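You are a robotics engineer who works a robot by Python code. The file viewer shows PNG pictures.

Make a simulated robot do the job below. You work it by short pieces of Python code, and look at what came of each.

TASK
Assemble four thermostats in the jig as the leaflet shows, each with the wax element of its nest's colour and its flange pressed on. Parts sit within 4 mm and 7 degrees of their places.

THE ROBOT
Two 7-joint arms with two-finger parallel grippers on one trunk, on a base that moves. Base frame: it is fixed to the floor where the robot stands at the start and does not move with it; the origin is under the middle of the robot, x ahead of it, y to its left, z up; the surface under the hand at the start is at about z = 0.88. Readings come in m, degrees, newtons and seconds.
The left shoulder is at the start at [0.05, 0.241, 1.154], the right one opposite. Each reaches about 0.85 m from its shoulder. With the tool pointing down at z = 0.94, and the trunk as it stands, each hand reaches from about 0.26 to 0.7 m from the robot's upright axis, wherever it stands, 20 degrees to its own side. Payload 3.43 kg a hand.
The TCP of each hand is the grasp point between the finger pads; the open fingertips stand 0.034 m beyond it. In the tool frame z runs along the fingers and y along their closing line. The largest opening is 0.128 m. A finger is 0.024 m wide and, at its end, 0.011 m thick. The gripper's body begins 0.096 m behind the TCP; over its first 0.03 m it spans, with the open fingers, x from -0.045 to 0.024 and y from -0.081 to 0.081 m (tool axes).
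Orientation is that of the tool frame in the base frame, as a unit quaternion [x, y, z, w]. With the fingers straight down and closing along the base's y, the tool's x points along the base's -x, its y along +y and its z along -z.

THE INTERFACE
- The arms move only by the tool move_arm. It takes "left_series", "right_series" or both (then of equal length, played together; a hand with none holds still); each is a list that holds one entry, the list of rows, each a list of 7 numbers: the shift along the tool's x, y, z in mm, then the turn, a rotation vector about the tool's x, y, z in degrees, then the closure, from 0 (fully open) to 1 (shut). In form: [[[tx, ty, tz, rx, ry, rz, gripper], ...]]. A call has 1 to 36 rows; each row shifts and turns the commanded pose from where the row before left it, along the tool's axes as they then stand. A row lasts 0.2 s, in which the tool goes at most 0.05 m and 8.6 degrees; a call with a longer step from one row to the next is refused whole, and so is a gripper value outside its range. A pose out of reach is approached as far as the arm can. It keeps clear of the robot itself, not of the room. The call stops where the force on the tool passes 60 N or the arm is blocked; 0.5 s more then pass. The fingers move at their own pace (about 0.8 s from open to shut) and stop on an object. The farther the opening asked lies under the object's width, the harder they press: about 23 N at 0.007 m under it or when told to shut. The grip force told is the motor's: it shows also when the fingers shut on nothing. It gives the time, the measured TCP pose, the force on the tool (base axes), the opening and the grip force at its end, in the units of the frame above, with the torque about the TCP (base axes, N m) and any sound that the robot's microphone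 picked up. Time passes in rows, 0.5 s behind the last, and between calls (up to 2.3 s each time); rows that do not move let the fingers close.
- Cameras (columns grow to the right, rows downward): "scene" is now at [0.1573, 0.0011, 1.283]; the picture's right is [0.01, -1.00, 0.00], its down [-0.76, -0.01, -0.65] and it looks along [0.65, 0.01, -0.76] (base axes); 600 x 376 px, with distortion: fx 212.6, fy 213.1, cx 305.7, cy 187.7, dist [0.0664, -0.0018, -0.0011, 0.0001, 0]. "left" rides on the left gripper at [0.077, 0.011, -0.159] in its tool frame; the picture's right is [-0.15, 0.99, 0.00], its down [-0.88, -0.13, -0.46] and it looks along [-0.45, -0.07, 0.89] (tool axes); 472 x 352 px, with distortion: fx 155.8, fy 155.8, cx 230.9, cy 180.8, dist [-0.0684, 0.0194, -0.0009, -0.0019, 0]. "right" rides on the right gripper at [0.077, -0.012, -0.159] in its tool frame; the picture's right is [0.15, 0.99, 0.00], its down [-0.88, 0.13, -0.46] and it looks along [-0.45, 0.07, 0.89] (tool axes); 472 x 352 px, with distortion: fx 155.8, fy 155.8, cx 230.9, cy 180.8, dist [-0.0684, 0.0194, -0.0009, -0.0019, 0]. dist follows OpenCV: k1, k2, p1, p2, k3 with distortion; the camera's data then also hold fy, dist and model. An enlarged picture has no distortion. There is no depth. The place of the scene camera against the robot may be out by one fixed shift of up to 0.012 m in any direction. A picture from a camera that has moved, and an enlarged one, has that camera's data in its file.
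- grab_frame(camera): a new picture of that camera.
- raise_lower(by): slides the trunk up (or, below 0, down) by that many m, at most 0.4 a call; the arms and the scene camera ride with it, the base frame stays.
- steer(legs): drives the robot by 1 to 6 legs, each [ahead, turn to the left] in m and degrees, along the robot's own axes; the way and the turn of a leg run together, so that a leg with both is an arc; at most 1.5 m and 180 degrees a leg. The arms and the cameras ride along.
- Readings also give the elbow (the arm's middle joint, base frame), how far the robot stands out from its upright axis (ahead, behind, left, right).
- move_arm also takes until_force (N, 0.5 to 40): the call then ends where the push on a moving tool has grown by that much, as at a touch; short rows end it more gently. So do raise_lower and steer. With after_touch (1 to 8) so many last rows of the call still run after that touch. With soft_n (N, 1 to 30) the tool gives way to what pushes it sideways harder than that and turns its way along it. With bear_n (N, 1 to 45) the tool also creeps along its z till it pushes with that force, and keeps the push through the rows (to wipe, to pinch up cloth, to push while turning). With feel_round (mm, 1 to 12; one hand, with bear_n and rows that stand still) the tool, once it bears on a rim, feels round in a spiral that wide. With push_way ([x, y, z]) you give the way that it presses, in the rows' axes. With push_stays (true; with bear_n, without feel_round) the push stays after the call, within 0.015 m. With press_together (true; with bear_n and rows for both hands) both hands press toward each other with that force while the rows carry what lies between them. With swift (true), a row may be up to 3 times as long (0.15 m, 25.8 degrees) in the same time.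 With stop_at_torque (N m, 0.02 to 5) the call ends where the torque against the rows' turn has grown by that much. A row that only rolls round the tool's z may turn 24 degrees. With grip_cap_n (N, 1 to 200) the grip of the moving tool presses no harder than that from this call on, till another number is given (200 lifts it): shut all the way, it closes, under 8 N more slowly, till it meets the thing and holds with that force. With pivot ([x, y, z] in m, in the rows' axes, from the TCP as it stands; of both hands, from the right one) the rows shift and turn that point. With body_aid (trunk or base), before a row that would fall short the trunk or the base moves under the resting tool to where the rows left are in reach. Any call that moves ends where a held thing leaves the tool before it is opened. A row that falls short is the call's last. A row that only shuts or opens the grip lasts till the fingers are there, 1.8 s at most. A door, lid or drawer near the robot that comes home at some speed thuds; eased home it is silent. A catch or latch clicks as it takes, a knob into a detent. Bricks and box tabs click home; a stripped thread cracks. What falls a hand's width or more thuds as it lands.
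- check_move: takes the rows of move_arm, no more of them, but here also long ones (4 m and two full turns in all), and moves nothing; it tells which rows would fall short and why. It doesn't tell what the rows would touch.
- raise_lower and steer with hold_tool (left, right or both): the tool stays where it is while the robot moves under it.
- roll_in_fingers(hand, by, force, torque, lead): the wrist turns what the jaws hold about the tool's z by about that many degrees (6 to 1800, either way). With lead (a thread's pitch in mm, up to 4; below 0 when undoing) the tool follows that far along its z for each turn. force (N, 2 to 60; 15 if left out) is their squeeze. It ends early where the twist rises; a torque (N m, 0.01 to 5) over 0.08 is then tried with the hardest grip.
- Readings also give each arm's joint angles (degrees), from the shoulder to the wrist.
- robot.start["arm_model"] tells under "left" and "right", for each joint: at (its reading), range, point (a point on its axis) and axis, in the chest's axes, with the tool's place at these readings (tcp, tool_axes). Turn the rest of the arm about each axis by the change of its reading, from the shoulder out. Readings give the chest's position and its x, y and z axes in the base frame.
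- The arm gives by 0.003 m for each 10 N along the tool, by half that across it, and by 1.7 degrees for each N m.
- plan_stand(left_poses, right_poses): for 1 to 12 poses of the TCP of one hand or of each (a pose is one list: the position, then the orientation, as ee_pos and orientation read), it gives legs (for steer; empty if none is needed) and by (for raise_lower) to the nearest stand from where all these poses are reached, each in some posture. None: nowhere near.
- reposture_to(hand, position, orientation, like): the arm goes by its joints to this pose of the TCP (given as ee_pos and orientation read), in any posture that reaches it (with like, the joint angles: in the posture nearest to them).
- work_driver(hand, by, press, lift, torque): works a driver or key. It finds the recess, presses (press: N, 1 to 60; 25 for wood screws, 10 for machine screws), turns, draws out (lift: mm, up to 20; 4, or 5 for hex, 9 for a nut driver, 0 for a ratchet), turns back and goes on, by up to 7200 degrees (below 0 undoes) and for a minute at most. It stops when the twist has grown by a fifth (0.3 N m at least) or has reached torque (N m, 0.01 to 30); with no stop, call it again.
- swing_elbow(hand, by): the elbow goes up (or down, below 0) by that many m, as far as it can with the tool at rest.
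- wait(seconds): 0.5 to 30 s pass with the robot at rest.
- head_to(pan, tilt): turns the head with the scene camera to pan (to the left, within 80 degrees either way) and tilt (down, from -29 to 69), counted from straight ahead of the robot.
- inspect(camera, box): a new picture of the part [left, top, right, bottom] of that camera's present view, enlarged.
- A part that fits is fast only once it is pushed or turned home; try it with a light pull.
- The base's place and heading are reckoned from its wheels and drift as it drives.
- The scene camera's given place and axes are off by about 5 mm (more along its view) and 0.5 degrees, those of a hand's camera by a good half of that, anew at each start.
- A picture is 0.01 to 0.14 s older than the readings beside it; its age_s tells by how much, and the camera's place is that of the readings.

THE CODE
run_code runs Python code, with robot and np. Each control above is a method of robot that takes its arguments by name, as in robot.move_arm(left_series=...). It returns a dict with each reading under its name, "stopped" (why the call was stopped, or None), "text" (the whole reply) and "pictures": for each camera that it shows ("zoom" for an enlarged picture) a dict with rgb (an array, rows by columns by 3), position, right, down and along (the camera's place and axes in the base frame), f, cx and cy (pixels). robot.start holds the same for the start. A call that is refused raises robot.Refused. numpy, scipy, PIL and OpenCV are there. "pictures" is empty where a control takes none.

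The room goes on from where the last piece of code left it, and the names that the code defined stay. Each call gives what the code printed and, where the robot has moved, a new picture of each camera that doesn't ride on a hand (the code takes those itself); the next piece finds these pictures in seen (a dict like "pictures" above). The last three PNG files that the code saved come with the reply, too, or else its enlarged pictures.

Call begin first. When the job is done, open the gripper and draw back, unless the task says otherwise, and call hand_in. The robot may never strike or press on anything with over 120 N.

Request:
begin()

```text
The code runs in /workdir/runs/start0.
t: 0.0
left_ee_pos: [0.3373, 0.2843, 1.1711]
left_orientation: [0.0, 1.0, 0.0, 0.001]
left_force: [0.1, 0.0, -1.1]
left_ft_torque: [-0.02, 0.01, -0.01]
left_opening: 0.128
left_grasp_force: 0.0
left_joint angles: [-8.6, 132.4, 37.3, 109.4, 137.7, -94.8, 39.3]
left_elbow: [0.0991, 0.4596, 1.3648]
right_ee_pos: [0.3055, -0.0033, 1.1703]
right_orientation: [0.0, 1.0, -0.001, 0.0]
right_force: [0.7, -0.2, -0.6]
right_ft_torque: [0.0, 0.0, -0.03]
right_opening: 0.1282
right_grasp_force: 0.0
right_joint angles: [110.6, 8.7, -62.6, 98.0, -63.0, 115.2, -79.5]
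right_elbow: [0.3363, -0.2724, 1.272]
trunk travel left (down, up): [-0.325, 0.076]
robot x, y, heading: [0.0021, -0.0004, 0.3]
stands out: [0.399, 0.28, 0.537, 0.33]
chest position: [0.0004, -0.0004, 1.1545]
chest axes: [[1.0, 0.0, 0.0], [0.0, 1.0, 0.0], [0.0, 0.0, 1.0]]
head pan, tilt: [0.7, 49.8]
at 0 s; pictures: scene
```

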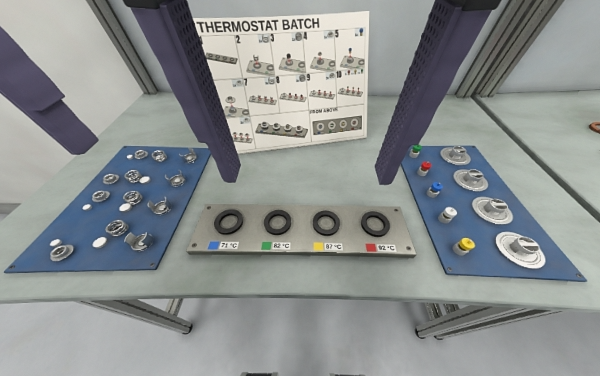

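```python
print(robot.start.keys())
print(robot.start['arm_model'])
r=robot.inspect(camera='scene', box=[185,5,380,160])
print(r['text'])
from PIL import Image
Image.fromarray(r['pictures']['zoom']['rgb']).save('a.png')
print(r['pictures']['zoom']['rgb'].shape)
r=robot.inspect(camera='scene', box=[0,130,220,280])
Image.fromarray(r['pictures']['zoom']['rgb']).save('b.png')
r=robot.inspect(camera='scene', box=[390,130,600,290])
Image.fromarray(r['pictures']['zoom']['rgb']).save('c.png')
```

```text
dict_keys(['stopped', 'text', 't', 'left_ee_pos', 'left_orientation', 'left_force', 'left_ft_torque', 'left_opening', 'left_grasp_force', 'left_joint angles', 'left_elbow', 'right_ee_pos', 'right_orientation', 'right_force', 'right_ft_torque', 'right_opening', 'right_grasp_force', 'right_joint angles', 'right_elbow', 'trunk travel left (down, up)', 'robot x, y, heading', 'stands out', 'chest position', 'chest axes', 'head pan, tilt', 'pictures', 'arm_model'])
{'left': {'at': [-8.56, 132.4, 37.34, 109.45, 137.69, -94.82, 39.33], 'range': [[-66.0, 170.0], [-23.0, 147.0], [-147.0, 147.0], [2.0, 144.0], [-164.0, 164.0], [-115.0, 115.0], [-172.0, 172.0]], 'point': [[0.05, 0.1768, 0.0], [0.05, 0.2412, 0.0], [0.0593, 0.3098, 0.062], [0.0982, 0.4619, 0.2132], [0.1797, 0.4125, 0.236], [0.337, 0.2836, 0.2532], [0.337, 0.2836, 0.1982]], 'axis': [[0.0, -1.0, 0.0], [0.9889, 0.0, -0.1488], [-0.1003, -0.7384, -0.6668], [0.5124, 0.5361, -0.6708], [-0.7708, 0.6315, -0.0841], [-0.6338, -0.7735, 0.0], [-0.0001, 0.0001, 1.0]], 'slides': [False, False, False, False, False, False, False], 'tcp': [0.337, 0.2836, 0.0172], 'tool_axes': [[-1.0, 0.0, -0.0001], [0.0, 1.0, -0.0001], [0.0001, -0.0001, -1.0]]}, 'right': {'at': [110.56, 8.7, -62.57, 98.01, -63.01, 115.16, -79.48], 'range': [[-66.0, 170.0], [-23.0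, 147.0], [-147.0, 147.0], [2.0, 144.0], [-164.0, 164.0], [-115.0, 115.0], [-172.0, 172.0]], 'point': [[0.05, -0.1767, 0.0], [0.05, -0.2411, 0.0], [0.1361, -0.2552, 0.0323], [0.3362, -0.2705, 0.1172], [0.3386, -0.1856, 0.1663], [0.305, -0.0041, 0.253], [0.305, -0.0041, 0.198]], 'axis': [[0.0, -1.0, 0.0], [0.3512, 0.0, -0.9363], [0.9255, -0.1513, 0.3472], [-0.377, -0.4554, 0.8065], [-0.1646, 0.8899, 0.4255], [-0.9833, -0.182, 0.0002], [-0.0003, 0.0002, -1.0]], 'slides': [False, False, False, False, False, False, False], 'tcp': [0.305, -0.004, 0.017], 'tool_axes': [[-1.0, 0.0006, 0.0003], [0.0006, 1.0, 0.0002], [-0.0003, 0.0002, -1.0]]}}
2.56 times; it has an f, cx and cy of its own
(377, 600, 3)
at 0 s; pictures: a.png, b.png, c.png
```

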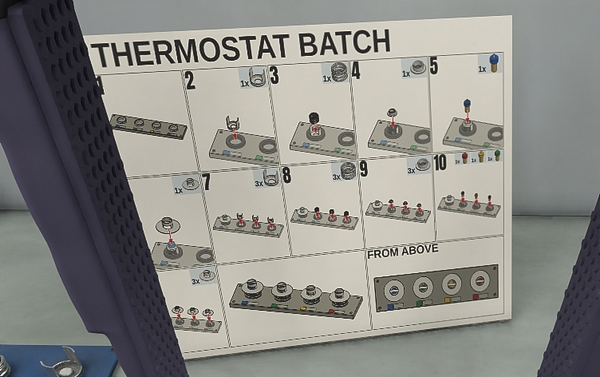

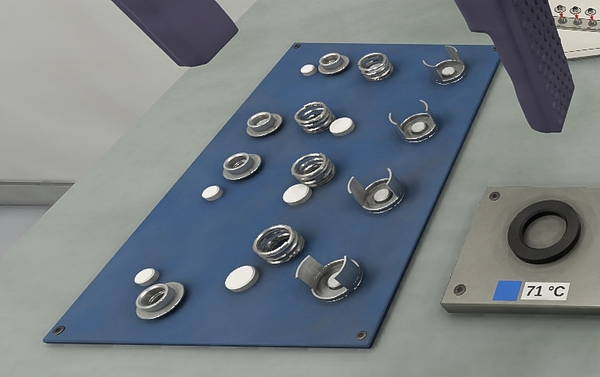

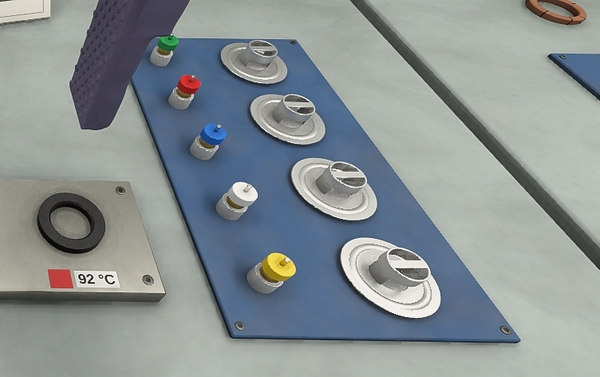

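```python
for c in ['left','right']:
    r=robot.grab_frame(camera=c)
    p=r['pictures'][c]
    print({k:v for k,v in p.items() if k!='rgb'})
    Image.fromarray(p['rgb']).resize((944,704),Image.LANCZOS).save(c+'.png')
print({k:v for k,v in robot.start['pictures']['scene'].items() if k!='rgb'})
```

```text
{'position': array([0.259 , 0.2941, 1.3303]), 'right': array([1.470e-01, 9.891e-01, 1.000e-04]), 'down': array([ 0.8803, -0.1309,  0.456 ]), 'along': array([ 0.4511, -0.0669, -0.89  ]), 'f': 155.8, 'cx': 230.9, 'cy': 180.8, 'fy': 155.8, 'dist': array([-0.0684,  0.0194, -0.0009, -0.0019,  0.    ]), 'model': 'radial', 'age_s': 0.099}
{'position': array([ 0.227 , -0.0155,  1.3307]), 'right': array([-1.460e-01,  9.893e-01, -3.000e-04]), 'down': array([0.8808, 0.1301, 0.4553]), 'along': array([ 0.4504,  0.0662, -0.8903]), 'f': 155.8, 'cx': 230.9, 'cy': 180.8, 'fy': 155.8, 'dist': array([-0.0684,  0.0194, -0.0009, -0.0019,  0.    ]), 'model': 'radial', 'age_s': 0.067}
{'position': array([1.573e-01, 1.100e-03, 1.283e+00]), 'right': array([ 0.0125, -0.9999,  0.    ]), 'down': array([-0.7634, -0.0095, -0.6459]), 'along': array([ 0.6459,  0.0081, -0.7634]), 'f': 212.6, 'cx': 305.7, 'cy': 187.7, 'fy': 213.1, 'dist': array([ 0.0664, -0.0018, -0.0011,  0.0001,  0.    ]), 'model': 'radial', 'age_s': 0.065}
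at 0 s; pictures: left.png, right.png
```

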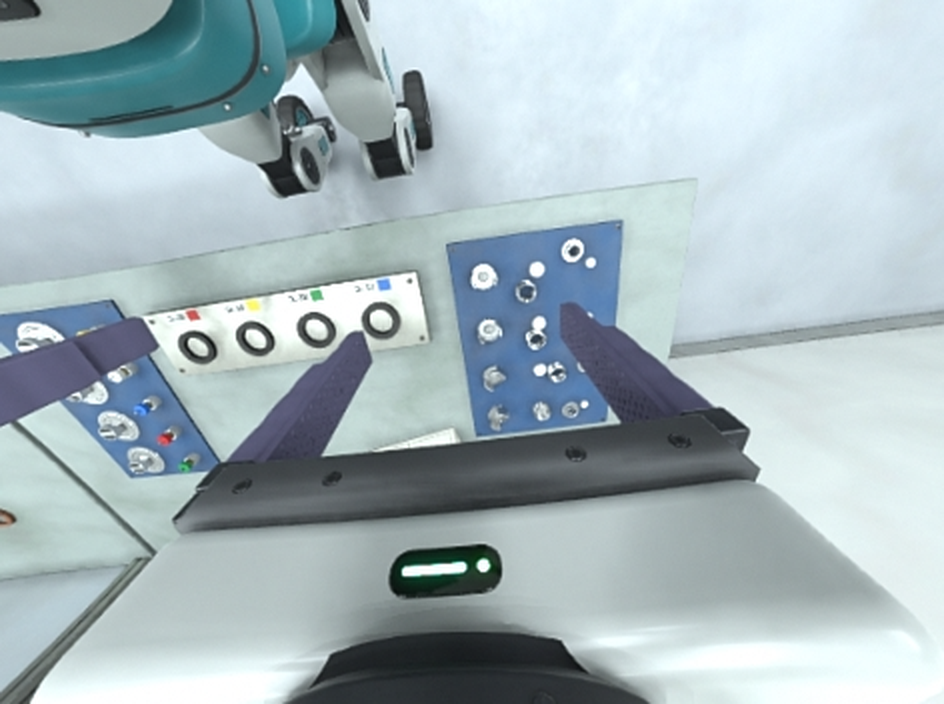

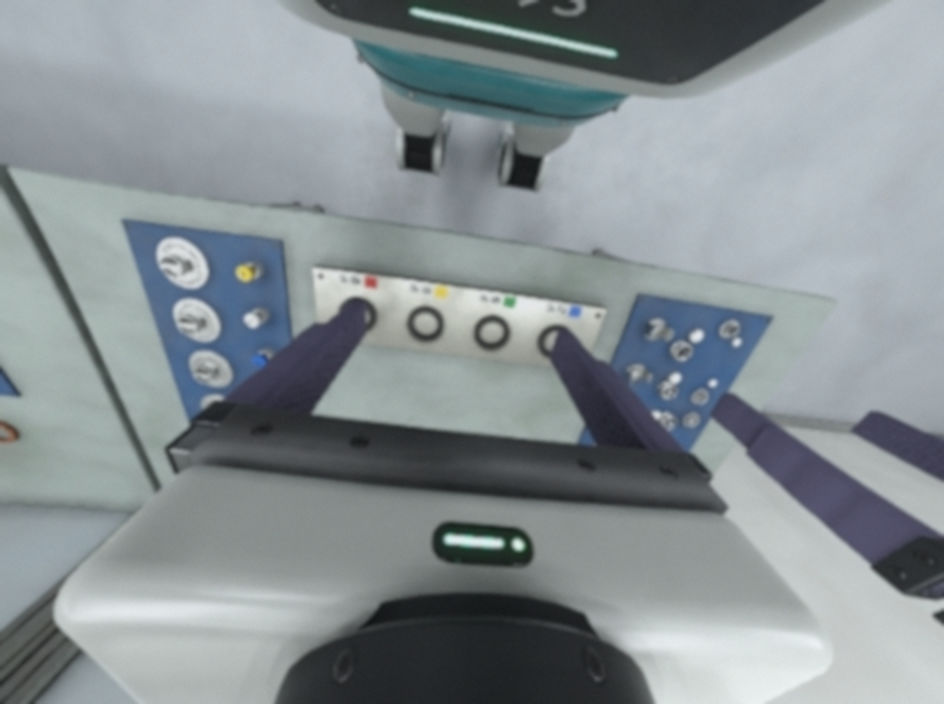

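```python
import cv2, math
from scipy.spatial.transform import Rotation as Rot
S={'r':robot.start,'g':{'left':0.0,'right':0.0}}
def upd(r):
    if 'left_ee_pos' in r: S['r']=r
    return r
def pose(h):
    r=S['r']; return np.array(r[h+'_ee_pos'],float), Rot.from_quat(r[h+'_orientation'])
def Rdown(yaw=0):
    # yaw about base z, degrees
    return Rot.from_euler('z',yaw,degrees=True)*Rot.from_quat([0,1,0,0])
def mkrows(p0,R0,p1,R1,g,step=0.04,astep=7.5,n=None):
    dp=np.array(p1)-p0
    rv=(R0.inv()*R1).as_rotvec()
    if n is None:
        n=max(1,int(math.ceil(np.linalg.norm(dp)/step-1e-9)),int(math.ceil(np.degrees(np.linalg.norm(rv))/astep-1e-9)))
    rows=[];R=R0
    for i in range(n):
        t=R.inv().apply(dp/n)*1000
        rows.append([float(x) for x in t]+[float(x) for x in np.degrees(rv/n)]+[float(g)])
        R=R*Rot.from_rotvec(rv/n)
    return rows
def brief(r,h):
    p=r[h+'_ee_pos'];R=Rot.from_quat(r[h+'_orientation'])
    e=(R*Rot.from_quat([0,1,0,0]).inv()).as_euler('ZYX',degrees=True)
    print(h,'t',r['t'],'pos',np.round(p,4),'ypr',np.round(e,1),'F',r[h+'_force'],'T',r[h+'_ft_torque'],'open',r[h+'_opening'],'grip',r[h+'_grasp_force'],'stopped:',r['stopped'])
    extra=[l for l in r['text'].split('\n') if not any(l.startswith(k) for k in ['t:','left_','right_','trunk travel','robot x','stands out','chest ','head pan'])]
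    if extra: print('   >>',' | '.join(extra))
def mv(h,rows,quiet=False,**kw):
    r=upd(robot.move_arm(**{h+'_series':[rows]},**kw))
    S['g'][h]=rows[-1][6]
    if not quiet: brief(r,h)
    return r
def goto(h,p,R=None,g=None,step=0.04,astep=7.5,n=None,quiet=False,**kw):
    p0,R0=pose(h)
    if R is None: R=R0
    if g is None: g=S['g'][h]
    rows=mkrows(p0,R0,p,R,g,step,astep,n)
    r=None
    for i in range(0,len(rows),36):
        r=mv(h,rows[i:i+36],quiet=quiet,**kw)
        if r['stopped']: break
    return r
def save(pic,name,scale=1):
    im=Image.fromarray(pic['rgb'])
    if scale!=1: im=im.resize((int(im.width*scale),int(im.height*scale)),Image.LANCZOS)
    im.save(name)
def zoom(cam,box,name=None,scale=1):
    r=robot.inspect(camera=cam,box=[int(b) for b in box])
    p=r['pictures']['zoom']
    if name: save(p,name,scale)
    return p
def grab(cam,name=None,scale=1):
    p=robot.grab_frame(camera=cam)['pictures'][cam]
    if name: save(p,name,scale)
    return p
def ray(pic,u,v):
    K=np.array([[pic['f'],0,pic['cx']],[0,pic.get('fy',pic['f']),pic['cy']],[0,0,1]],float)
    d=pic.get('dist',None)
    if d is not None:
        xy=cv2.undistortPointsIter(np.array([[[u,v]]],float),K,np.array(d,float),None,None,(3,100,1e-9))[0,0]
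    else: xy=[(u-K[0,2])/K[0,0],(v-K[1,2])/K[1,1]]
    D=np.array(pic['right'])*xy[0]+np.array(pic['down'])*xy[1]+np.array(pic['along'])
    return np.array(pic['position'],float),D/np.linalg.norm(D)
def onz(pic,u,v,z):
    o,d=ray(pic,u,v); return o+d*(z-o[2])/d[2]
def proj(pic,P):
    P=np.atleast_2d(P)-np.array(pic['position'])
    X=np.stack([P@np.array(pic['right']),P@np.array(pic['down']),P@np.array(pic['along'])],1)
    K=np.array([[pic['f'],0,pic['cx']],[0,pic.get('fy',pic['f']),pic['cy']],[0,0,1]],float)
    d=pic.get('dist',None)
    d=np.zeros(5) if d is None else np.array(d,float)
    return cv2.projectPoints(X,np.zeros(3),np.zeros(3),K,d)[0][:,0,:]
def tri(obs):
    A=np.zeros((3,3));b=np.zeros(3)
    for pic,u,v in obs:
        o,d=ray(pic,u,v);M=np.eye(3)-np.outer(d,d);A+=M;b+=M@o
    P=np.linalg.solve(A,b)
    res=[np.linalg.norm(np.cross(ray(pic,u,v)[1],P-ray(pic,u,v)[0])) for pic,u,v in obs]
    return P,np.array(res)
np.set_printoptions(precision=4,suppress=True)
r=goto('right',[0.33,-0.30,1.17],Rdown(0))
print(r['text']); print(r['pictures'].keys())
```

```text
right t 2.1 pos [ 0.3326 -0.3015  1.1702] ypr [0.  0.1 0.3] F [-1.0, 0.8, 0.1] T [-0.02, -0.03, -0.01] open 0.1282 grip 0.0 stopped: None
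   >> right joints allow a turn about the tool's z of: [310.0, -40.0]
t: 2.1
left_ee_pos: [0.3373, 0.2844, 1.1712]
left_orientation: [0.0, 1.0, 0.0, 0.001]
left_force: [0.5, -0.4, 0.4]
left_ft_torque: [-0.05, 0.0, -0.01]
left_opening: 0.128
left_grasp_force: 0.0
left_joint angles: [-8.5, 132.4, 37.4, 109.3, 137.8, -94.9, 39.3]
left_elbow: [0.0979, 0.4641, 1.3663]
right_ee_pos: [0.3326, -0.3015, 1.1702]
right_orientation: [0.0, 1.0, 0.003, -0.001]
right_force: [-1.0, 0.8, 0.1]
right_ft_torque: [-0.02, -0.03, -0.01]
right_opening: 0.1282
right_grasp_force: 0.0
right_joint angles: [137.2, 62.7, -96.4, 109.7, -55.6, 115.0, -126.4]
right_elbow: [0.16, -0.5075, 1.2676]
right joints allow a turn about the tool's z of: [310.0, -40.0]
trunk travel left (down, up): [-0.325, 0.076]
robot x, y, heading: [0.0021, -0.0004, 0.3]
stands out: [0.385, 0.28, 0.537, 0.572]
chest position: [0.0008, -0.0006, 1.153]
chest axes: [[1.0, 0.0, -0.0001], [0.0, 1.0, -0.0001], [0.0001, 0.0001, 1.0]]
head pan, tilt: [0.7, 49.8]
dict_keys([])
at 2 s; pictures: scene
```

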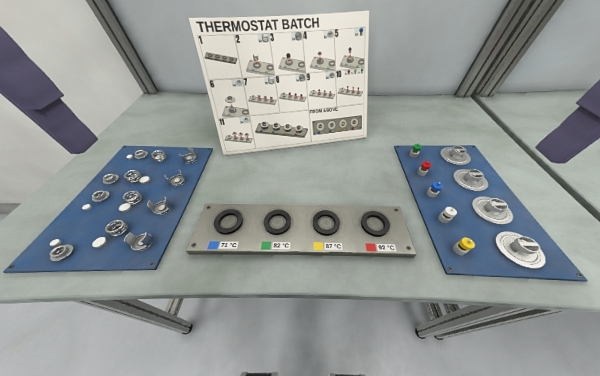

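```python
zoom('scene',[190,25,290,88],'a.png',2)
zoom('scene',[275,20,375,83],'b.png',2)
zoom('scene',[200,72,300,135],'c.png',2)
```

```text
at 2 s; pictures: a.png, b.png, c.png
```

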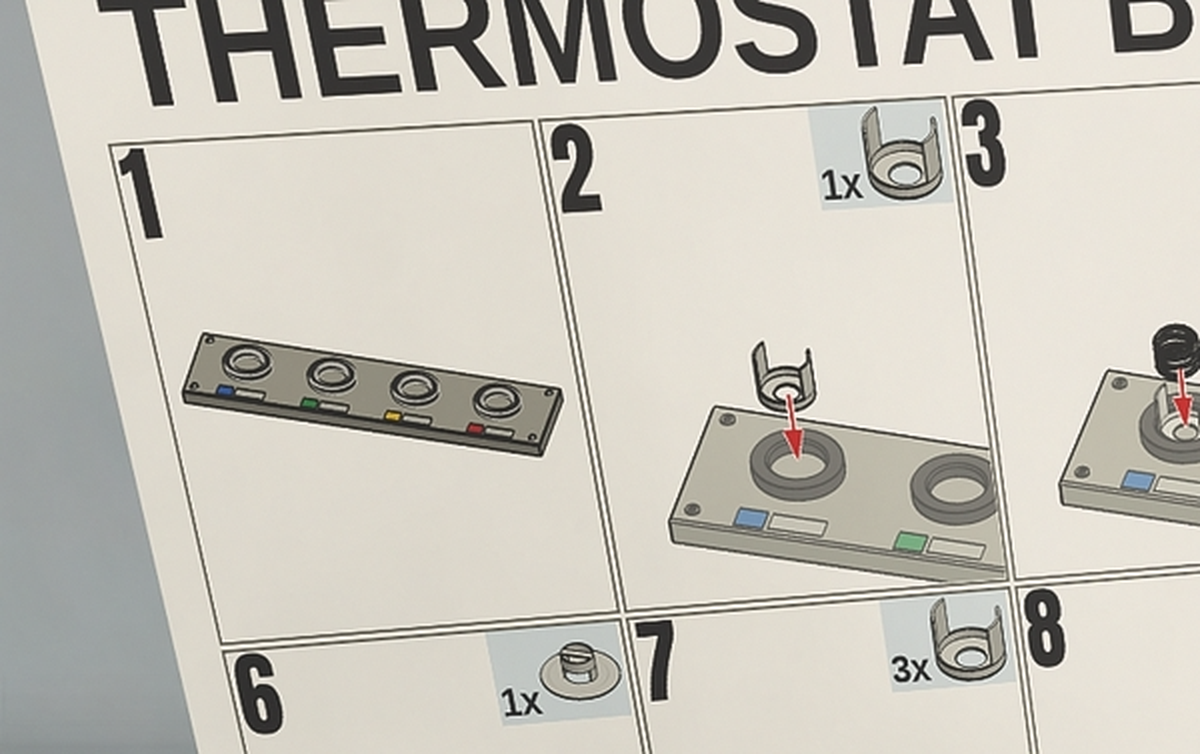

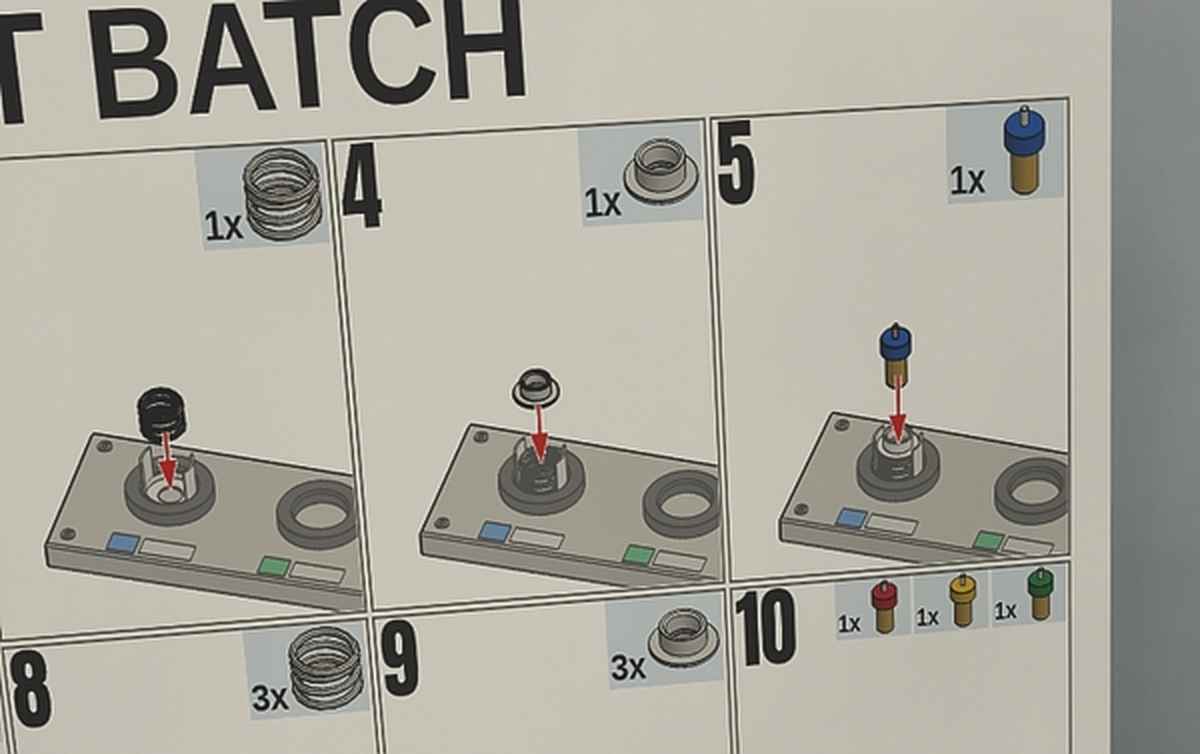

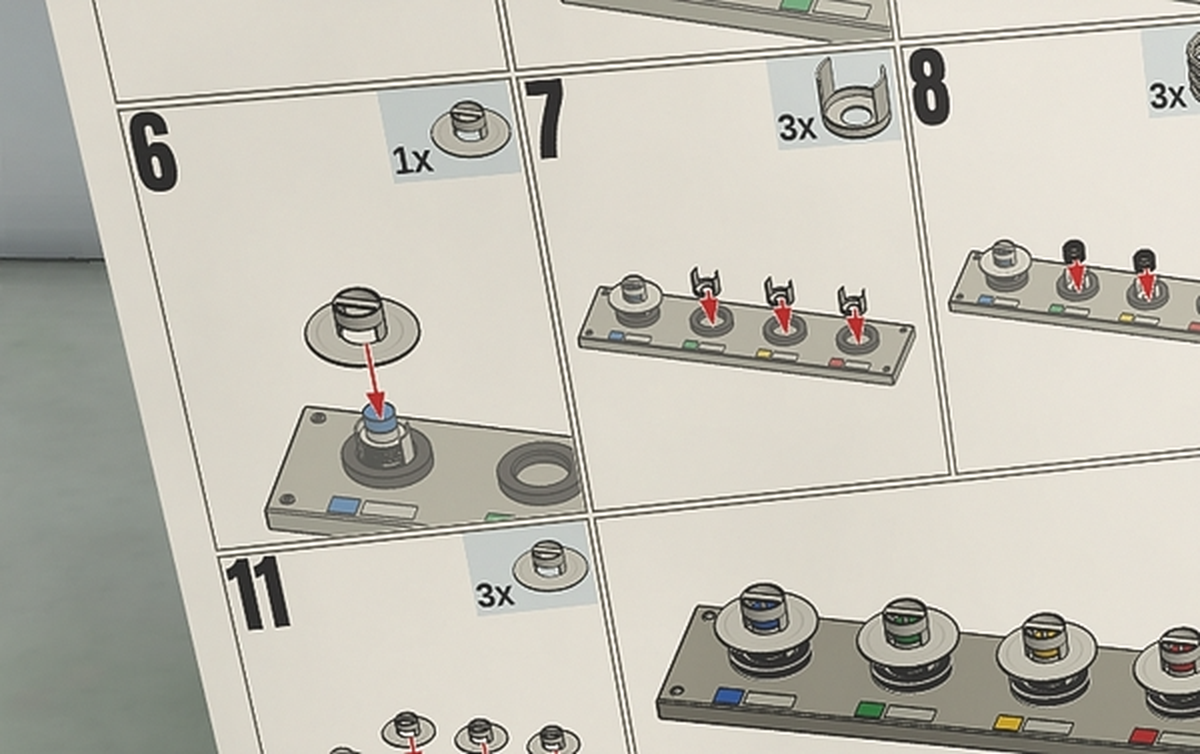

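```python
zoom('scene',[275,65,375,128],'a.png',2)
zoom('scene',[215,100,315,163],'b.png',2)
zoom('scene',[290,95,380,151],'c.png',2)
```

```text
at 2 s; pictures: a.png, b.png, c.png
```

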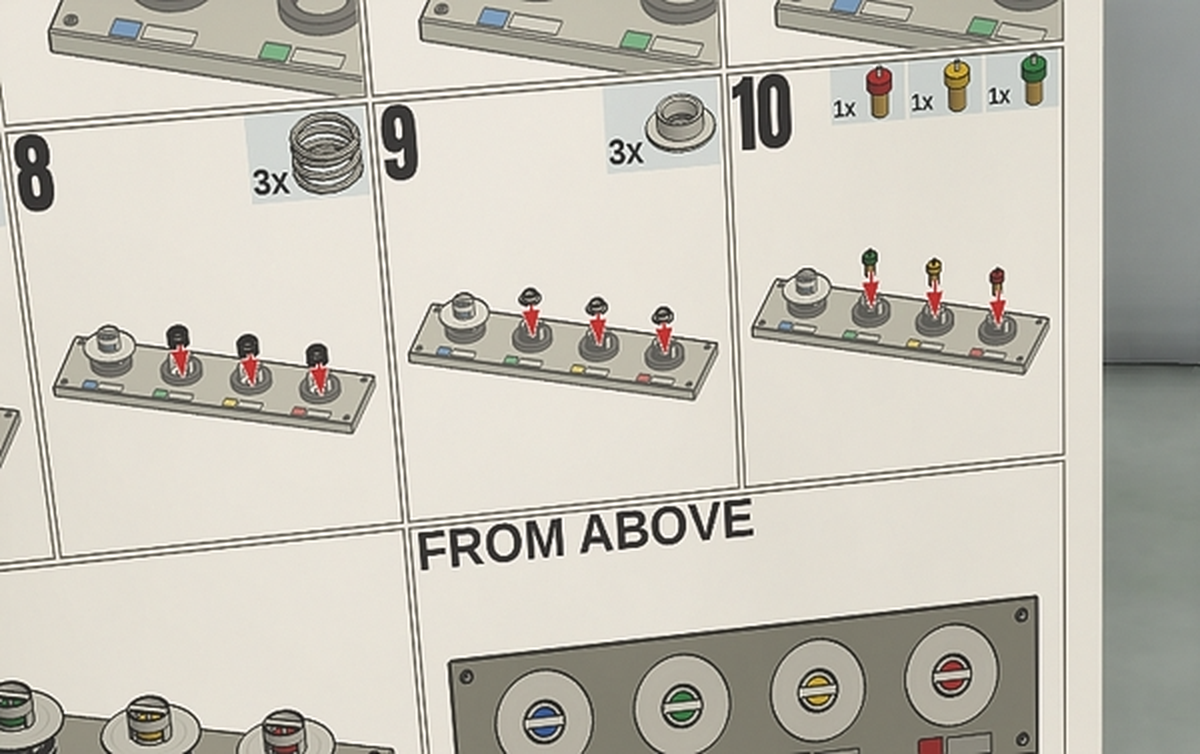

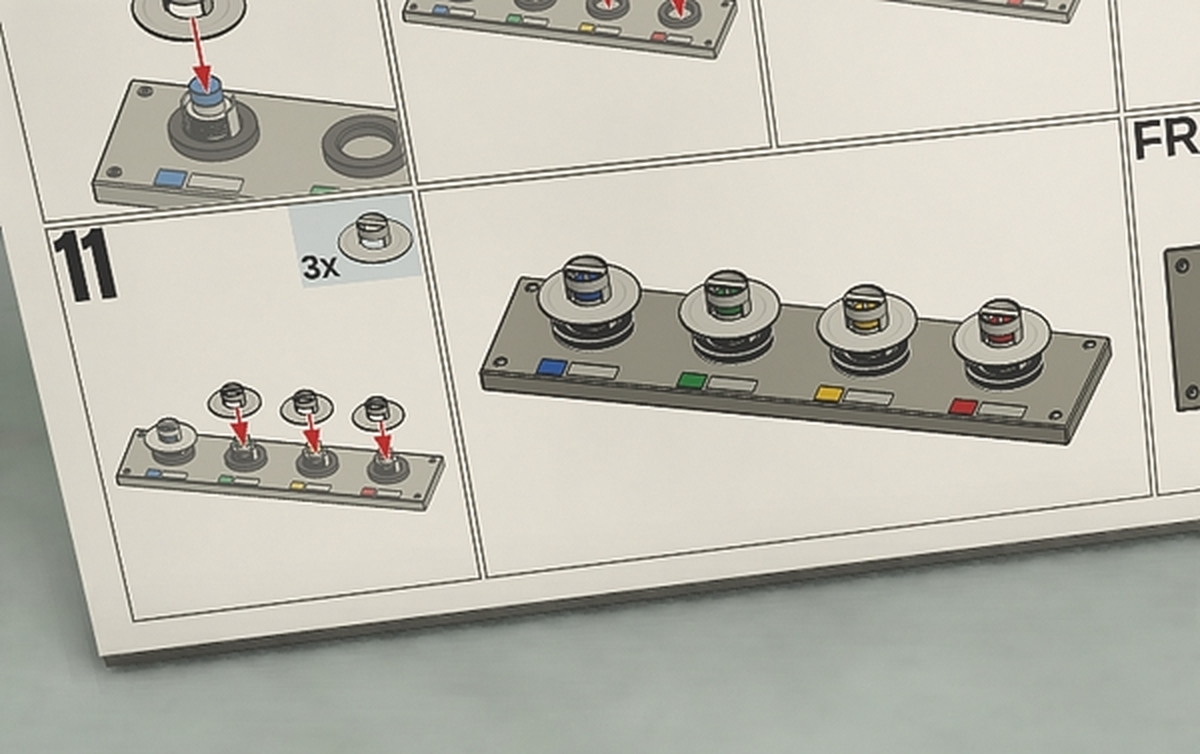

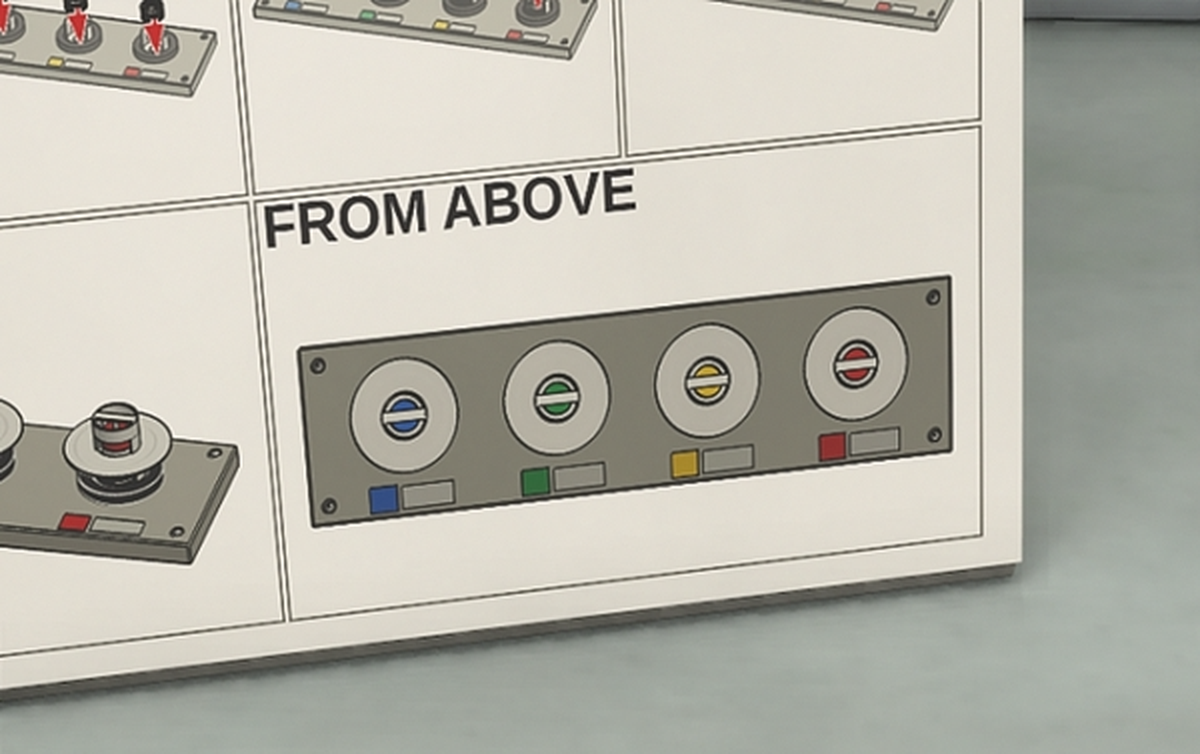

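```python
zoom('scene',[80,205,180,268],'a.png',2)
zoom('scene',[110,140,210,203],'b.png',2)
zoom('scene',[30,180,130,270],'c.png',2)
```

```text
at 2 s; pictures: a.png, b.png, c.png
```

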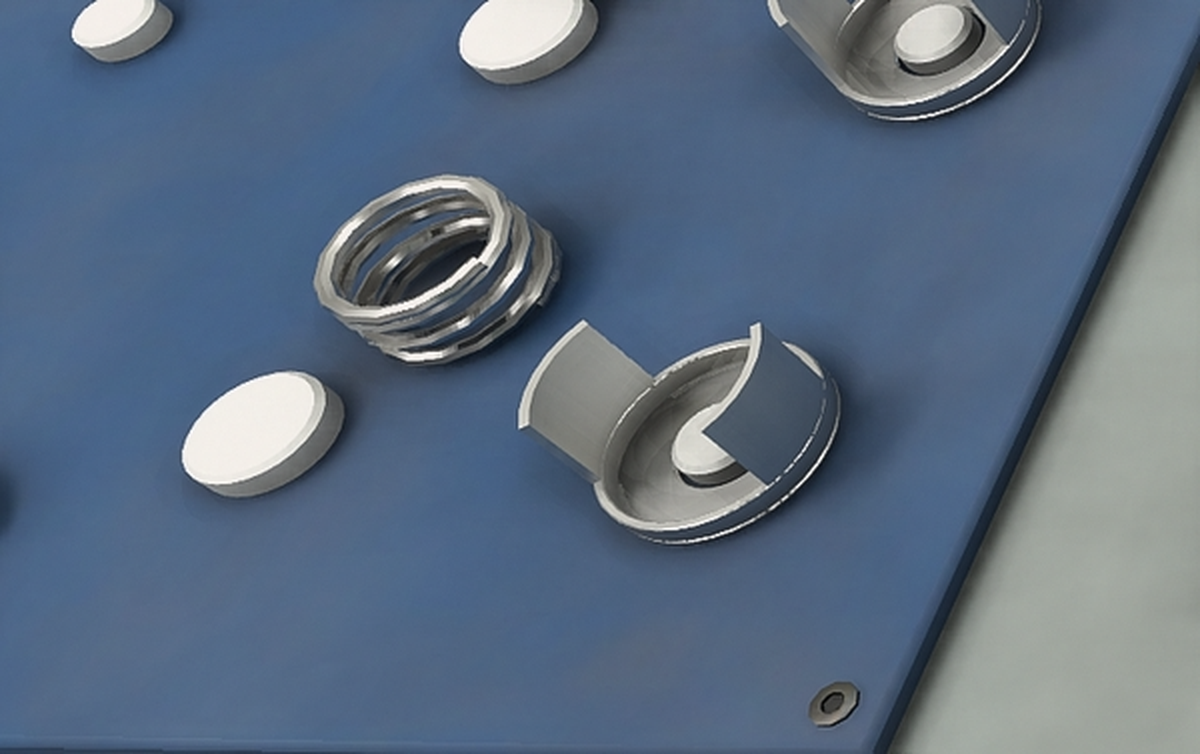

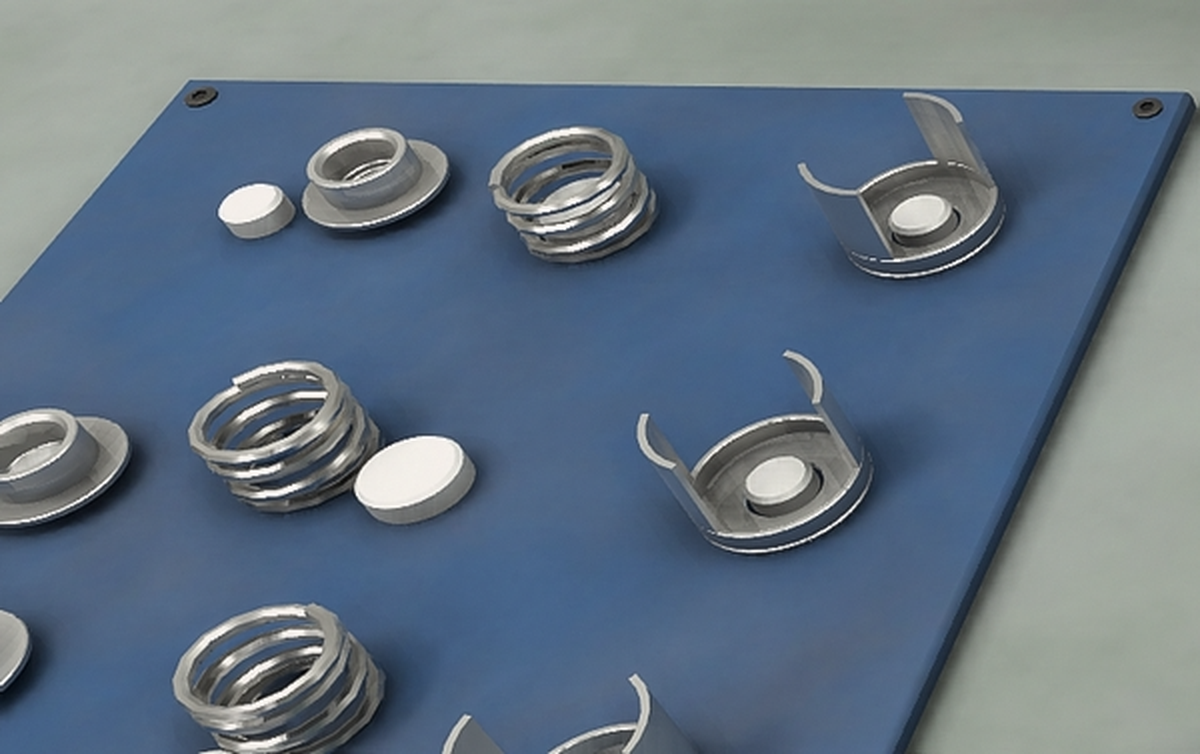

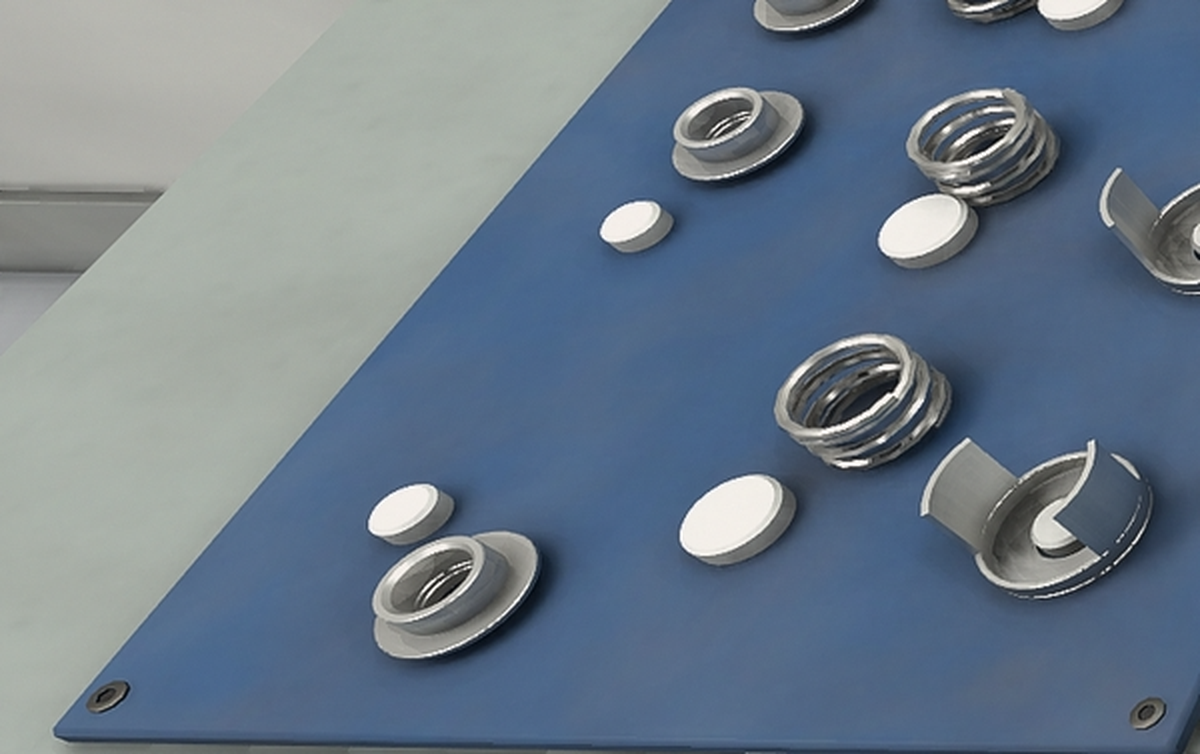

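```python
zoom('scene',[445,210,555,279],'a.png',2)
zoom('scene',[400,138,500,201],'b.png',2)
zoom('scene',[195,195,295,258],'c.png',2)
```

```text
at 2 s; pictures: a.png, b.png, c.png
```

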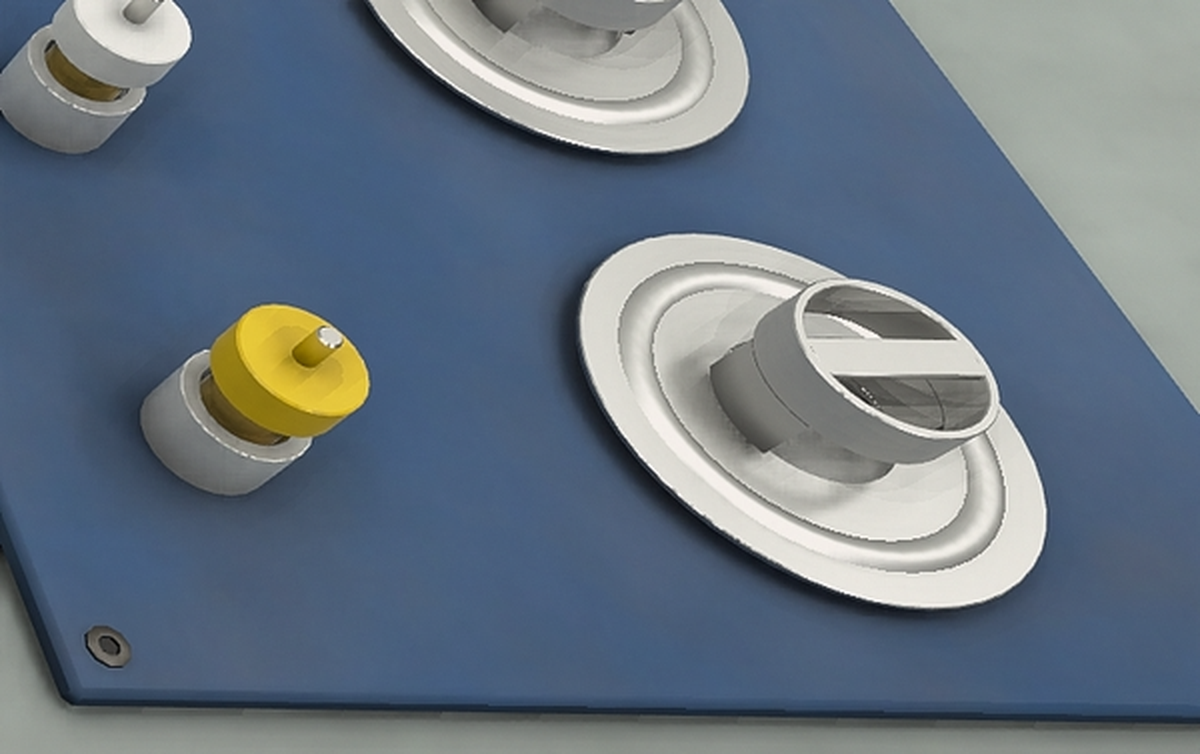

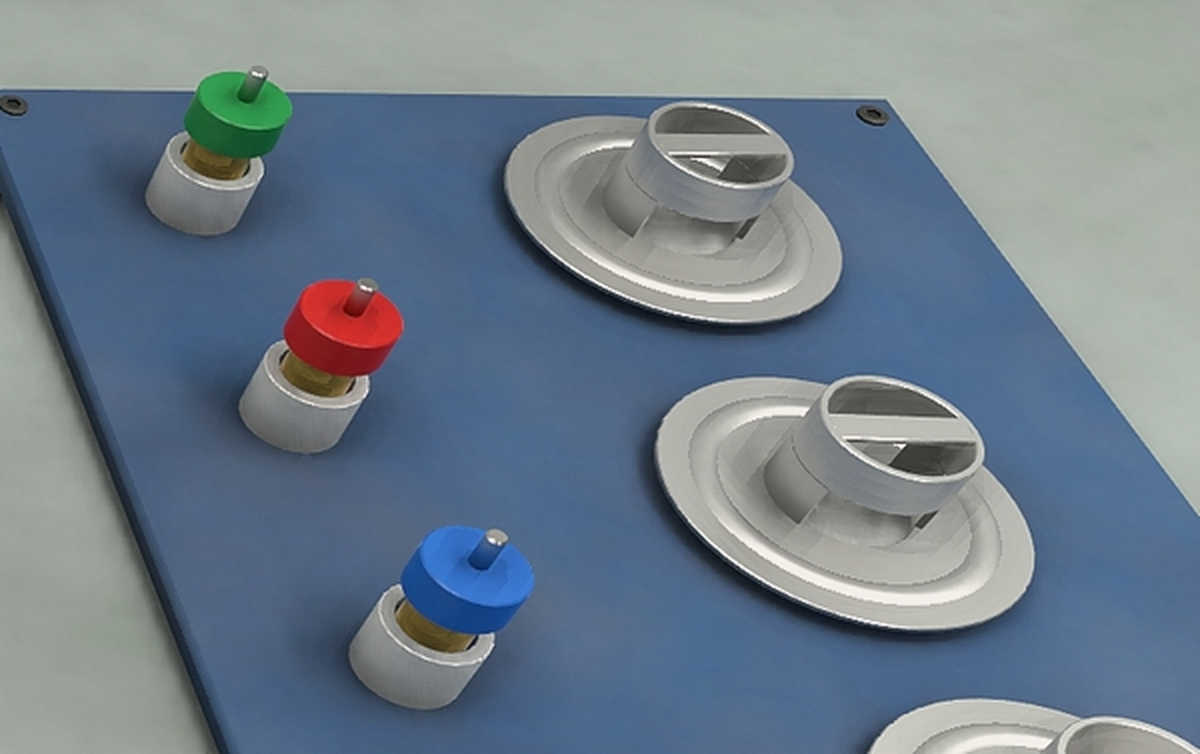

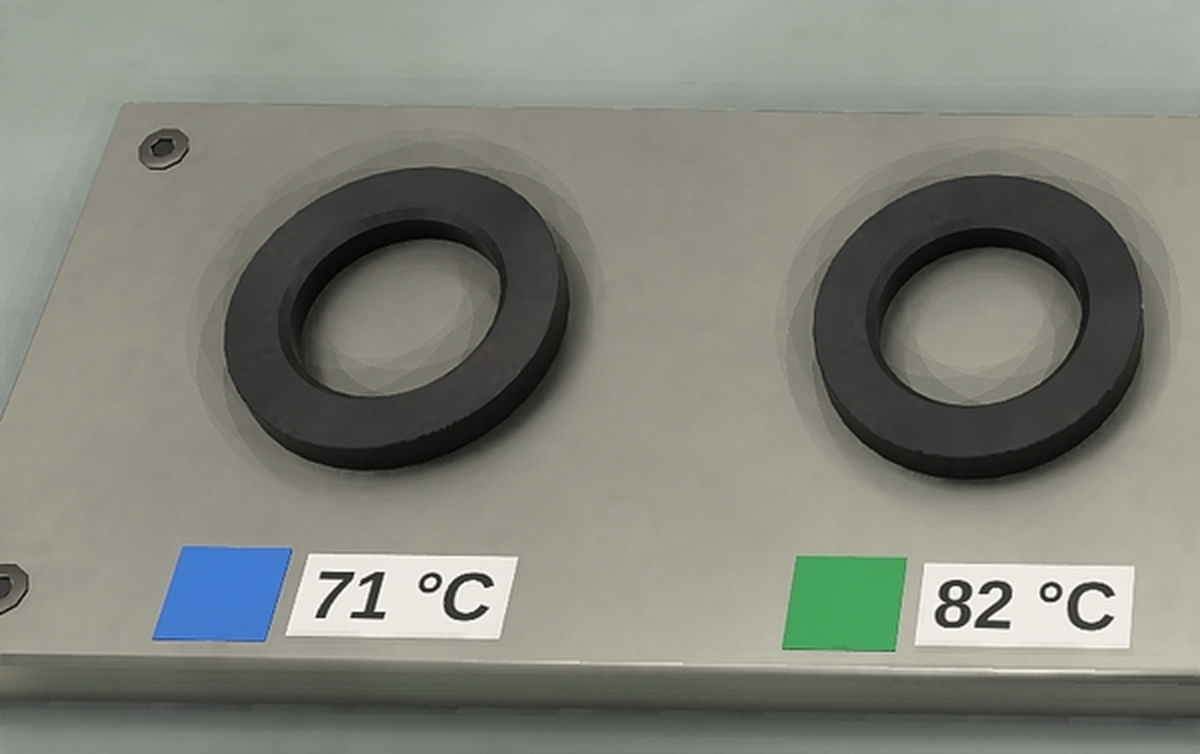

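```python
sc=grab('scene')
for n,(u,v,z) in dict(leafBL=(224,155,.88),leafBR=(366,137,.88),n1=(229,221,.895),n2=(278,221,.895),n3=(327,222,.895),n4=(375,222,.895),f1=(140,242,.885),f2=(161,207,.885),f3=(177,181,.885),f4=(189,158,.885),s1=(118,230,.885),s4=(159,156,.885),d1=(62,252,.885),d4=(141,155,.885),ey=(461,249,.885),eg=(414,152,.885),fl1=(519,249,.885),fl4=(454,156,.885),edge=(300,300,.88)).items():
    print(n,onz(sc,u,v,z))
def check(h,p,R):
    p0,R0=pose(h)
    rows=mkrows(p0,R0,p,R,S['g'][h],step=0.1,astep=20)
    r=robot.check_move(**{h+'_series':[rows]})
    print(h,p,r['text'])
check('left',[0.38,0.28,1.0],Rdown(0))
check('left',[0.38,0.28,0.93],Rdown(90))
check('left',[0.38,0.28,0.93],Rdown(-90))
check('left',[0.42,-0.12,0.93],Rdown(-90))
check('left',[0.42,-0.12,0.93],Rdown(0))
check('right',[0.42,0.14,0.93],Rdown(0))
check('right',[0.42,0.14,0.93],Rdown(90))
```

```text
leafBL [0.6146 0.2365 0.88  ]
leafBR [ 0.7029 -0.1769  0.88  ]
n1 [0.3919 0.1643 0.895 ]
n2 [0.3927 0.0623 0.895 ]
n3 [ 0.3915 -0.0406  0.895 ]
n4 [ 0.3932 -0.1403  0.895 ]
f1 [0.3507 0.3264 0.885 ]
f2 [0.4332 0.3248 0.885 ]
f3 [0.5106 0.3215 0.885 ]
f4 [0.5943 0.3229 0.885 ]
s1 [0.377  0.3815 0.885 ]
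s4 [0.5999 0.4031 0.885 ]
d1 [0.3329 0.4506 0.885 ]
d4 [0.6023 0.4502 0.885 ]
ey [ 0.3437 -0.2932  0.885 ]
eg [ 0.6271 -0.2951  0.885 ]
fl1 [ 0.3478 -0.3961  0.885 ]
fl4 [ 0.6098 -0.3936  0.885 ]
edge [0.2488 0.012  0.88  ]
left [0.38, 0.28, 1.0] every row is in reach
left [0.38, 0.28, 0.93] every row is in reach
left [0.38, 0.28, 0.93] every row is in reach
left [0.42, -0.12, 0.93] left hand would fall short: row 3, 4, 5 (row 3: joint 1, 2 at its end (1 is at the shoulder); short by 0.077 m and 15.0 degrees; another posture of the arm reaches the last pose; with body_aid the robot looks for a place from which the rows are in reach)
left [0.42, -0.12, 0.93] left hand would fall short: row 3, 4, 5 (row 3: joint 2 at its end (1 is at the shoulder); short by 0.077 m and 0.0 degrees; another posture of the arm reaches the last pose; with body_aid the robot looks for a place from which the rows are in reach)
right [0.42, 0.14, 0.93] every row is in reach
right [0.42, 0.14, 0.93] right hand would fall short: row 6 (row 6: joint 7 at its end (1 is at the shoulder); short by 0.071 m and 13.0 degrees; another posture of the arm reaches the last pose; with body_aid the robot looks for a place from which the rows are in reach)
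at 2 s; pictures: scene
```

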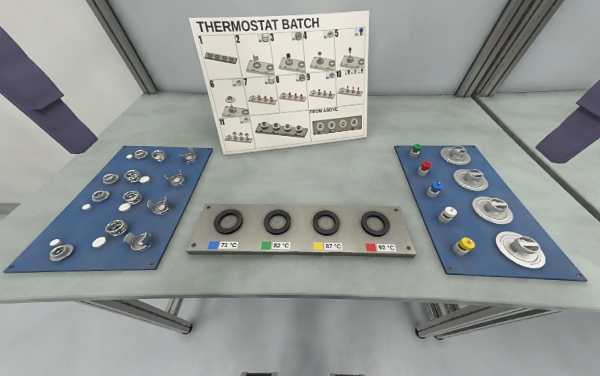

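```python
from scipy.optimize import least_squares
AM=robot.start['arm_model']
def fk(h,q,elbow=False):
    m=AM[h];R=np.eye(3);t=np.zeros(3);pts=[]
    for i in range(7):
        a=np.array(m['axis'][i]);a=a/np.linalg.norm(a);p=np.array(m['point'][i])
        pts.append(R@p+t)
        Ri=Rot.from_rotvec(a*np.radians(q[i]-m['at'][i])).as_matrix()
        t=R@(p-Ri@p)+t;R=R@Ri
    P=R@np.array(m['tcp'])+t;Rt=R@np.array(m['tool_axes']).T
    if elbow: return P,Rt,pts
    return P,Rt
def chest(): return np.array(S['r']['chest position'])
for h in ['left','right']:
    P,Rt=fk(h,S['r'][h+'_joint angles']);print(P+chest(),pose(h)[0])
def ik(h,p,R,q0,cz=None,w=0.002):
    c=chest().copy()
    if cz is not None:c[2]=cz
    rg=np.array(AM[h]['range']);mid=rg.mean(1);half=(rg[:,1]-rg[:,0])/2
    Rm=R.as_matrix()
    def f(q):
        P,Rt=fk(h,q)
        return np.r_[(P+c-p)*10,Rot.from_matrix(Rm.T@Rt).as_rotvec(),w*((q-mid)/half)**3]
    s=least_squares(f,np.clip(q0,rg[:,0]+.1,rg[:,1]-.1),bounds=(rg[:,0],rg[:,1]),x_scale=50,max_nfev=80)
    return s.x,np.linalg.norm(s.fun[:6]),np.min(np.minimum(s.x-rg[:,0],rg[:,1]-s.x))
rng=np.random.default_rng(0)
def sols(h,p,R,cz=None,n=10):
    rg=np.array(AM[h]['range']);out=[]
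    for i in range(n):
        q,e,m=ik(h,np.array(p),R,rng.uniform(rg[:,0],rg[:,1]),cz,w=0.02)
        if e<5e-3 and not any(np.abs(q-o[0]).max()<15 for o in out): out.append((q,m))
    for q,m in out: print(h,p,np.round(q),'margin',round(m),'elbow',fk(h,q,True)[2][3]+chest())
sols('left',[0.40,0.33,0.95],Rdown(0))
sols('left',[0.39,-0.14,0.95],Rdown(0))
sols('left',[0.39,-0.14,0.95],Rdown(-90))
sols('right',[0.40,-0.3,0.95],Rdown(0))
sols('right',[0.39,0.16,0.95],Rdown(0))
```

```text
[0.3378 0.2828 1.1713] [0.3373 0.2844 1.1712]
[ 0.3326 -0.3023  1.1705] [ 0.3326 -0.3015  1.1702]
left [0.4, 0.33, 0.95] [ 139.  -21.  144.  115. -129.  -51.  -56.] margin 2 elbow [0.2534 0.1381 1.365 ]
left [0.4, 0.33, 0.95] [ 100.   70.  -95.  115.  -85.   92. -136.] margin 23 elbow [0.1722 0.5258 1.1723]
left [0.4, 0.33, 0.95] [ -37.  123.   30.  115.  -70.   70. -140.] margin 24 elbow [0.1692 0.4966 1.2832]
left [0.4, 0.33, 0.95] [ 99.  70. -94. 115.  95. -93.  45.] margin 22 elbow [0.1724 0.5259 1.1705]
left [0.39, -0.14, 0.95] [100. -12. -95.  74. 101. -86.  85.] margin 11 elbow [0.3461 0.1572 1.2013]
left [0.39, -0.14, 0.95] [102. -12. -97.  74. -76.  84. -95.] margin 11 elbow [0.3435 0.1559 1.2134]
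left [0.39, -0.14, 0.95] [  74.  -16.  -65.   74. -115.  112.  172.] margin 0 elbow [0.3336 0.1354 1.0793]
right [0.4, -0.3, 0.95] [100.  66. -96. 116.  95. -91.  50.] margin 24 elbow [ 0.1922 -0.5173  1.1769]
right [0.4, -0.3, 0.95] [ -40.  126.   34.  116.  -70.   69. -135.] margin 21 elbow [ 0.1869 -0.4855  1.2892]
right [0.39, 0.16, 0.95] [101. -16. -97.  69. -76.  85. -96.] margin 7 elbow [ 0.3375 -0.1355  1.2078]
right [0.39, 0.16, 0.95] [ 99. -16. -94.  69. 100. -87.  84.] margin 7 elbow [ 0.3398 -0.1365  1.1966]
at 2 s; pictures: none, as the robot has not moved
```

```python
q,e,m=ik('left',np.array([0.38,0.33,1.10]),Rdown(0),np.array([100,70,-95,115,95,-93,45]),w=0.02);print(q,e,m)
r=upd(robot.reposture_to(hand='left',position=[0.38,0.33,1.10],orientation=[0,1,0,0],like=[float(x) for x in q]));print(r['text'])
```

```text
[ 128.0535   66.2884 -100.9222  108.9516  112.5761 -107.6007   44.7278] 0.0002872777831740987 7.399267626709687
t: 7.0
left_ee_pos: [0.3799, 0.3299, 1.0996]
left_orientation: [-0.003, 1.0, -0.001, 0.001]
left_force: [0.7, -0.2, 1.2]
left_ft_torque: [0.01, -0.01, -0.02]
left_opening: 0.128
left_grasp_force: 0.1
left_joint angles: [125.0, 66.4, -97.2, 108.8, 111.9, -108.6, 45.4]
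left_elbow: [0.1665, 0.5166, 1.2327]
right_ee_pos: [0.3322, -0.301, 1.1706]
right_orientation: [-0.001, 1.0, 0.0, 0.0]
right_force: [0.8, 0.6, -0.1]
right_ft_torque: [0.0, 0.02, 0.0]
right_opening: 0.1282
right_grasp_force: 0.1
right_joint angles: [138.3, 62.5, -97.7, 109.8, -55.4, 114.6, -126.4]
right_elbow: [0.1582, -0.5087, 1.2734]
trunk travel left (down, up): [-0.325, 0.076]
robot x, y, heading: [0.0021, -0.0004, 0.3]
stands out: [0.428, 0.28, 0.582, 0.572]
chest position: [0.0007, -0.0006, 1.1529]
chest axes: [[1.0, 0.0, 0.0], [0.0, 1.0, -0.0001], [0.0, 0.0001, 1.0]]
head pan, tilt: [0.7, 49.8]
at 7 s; pictures: scene
```

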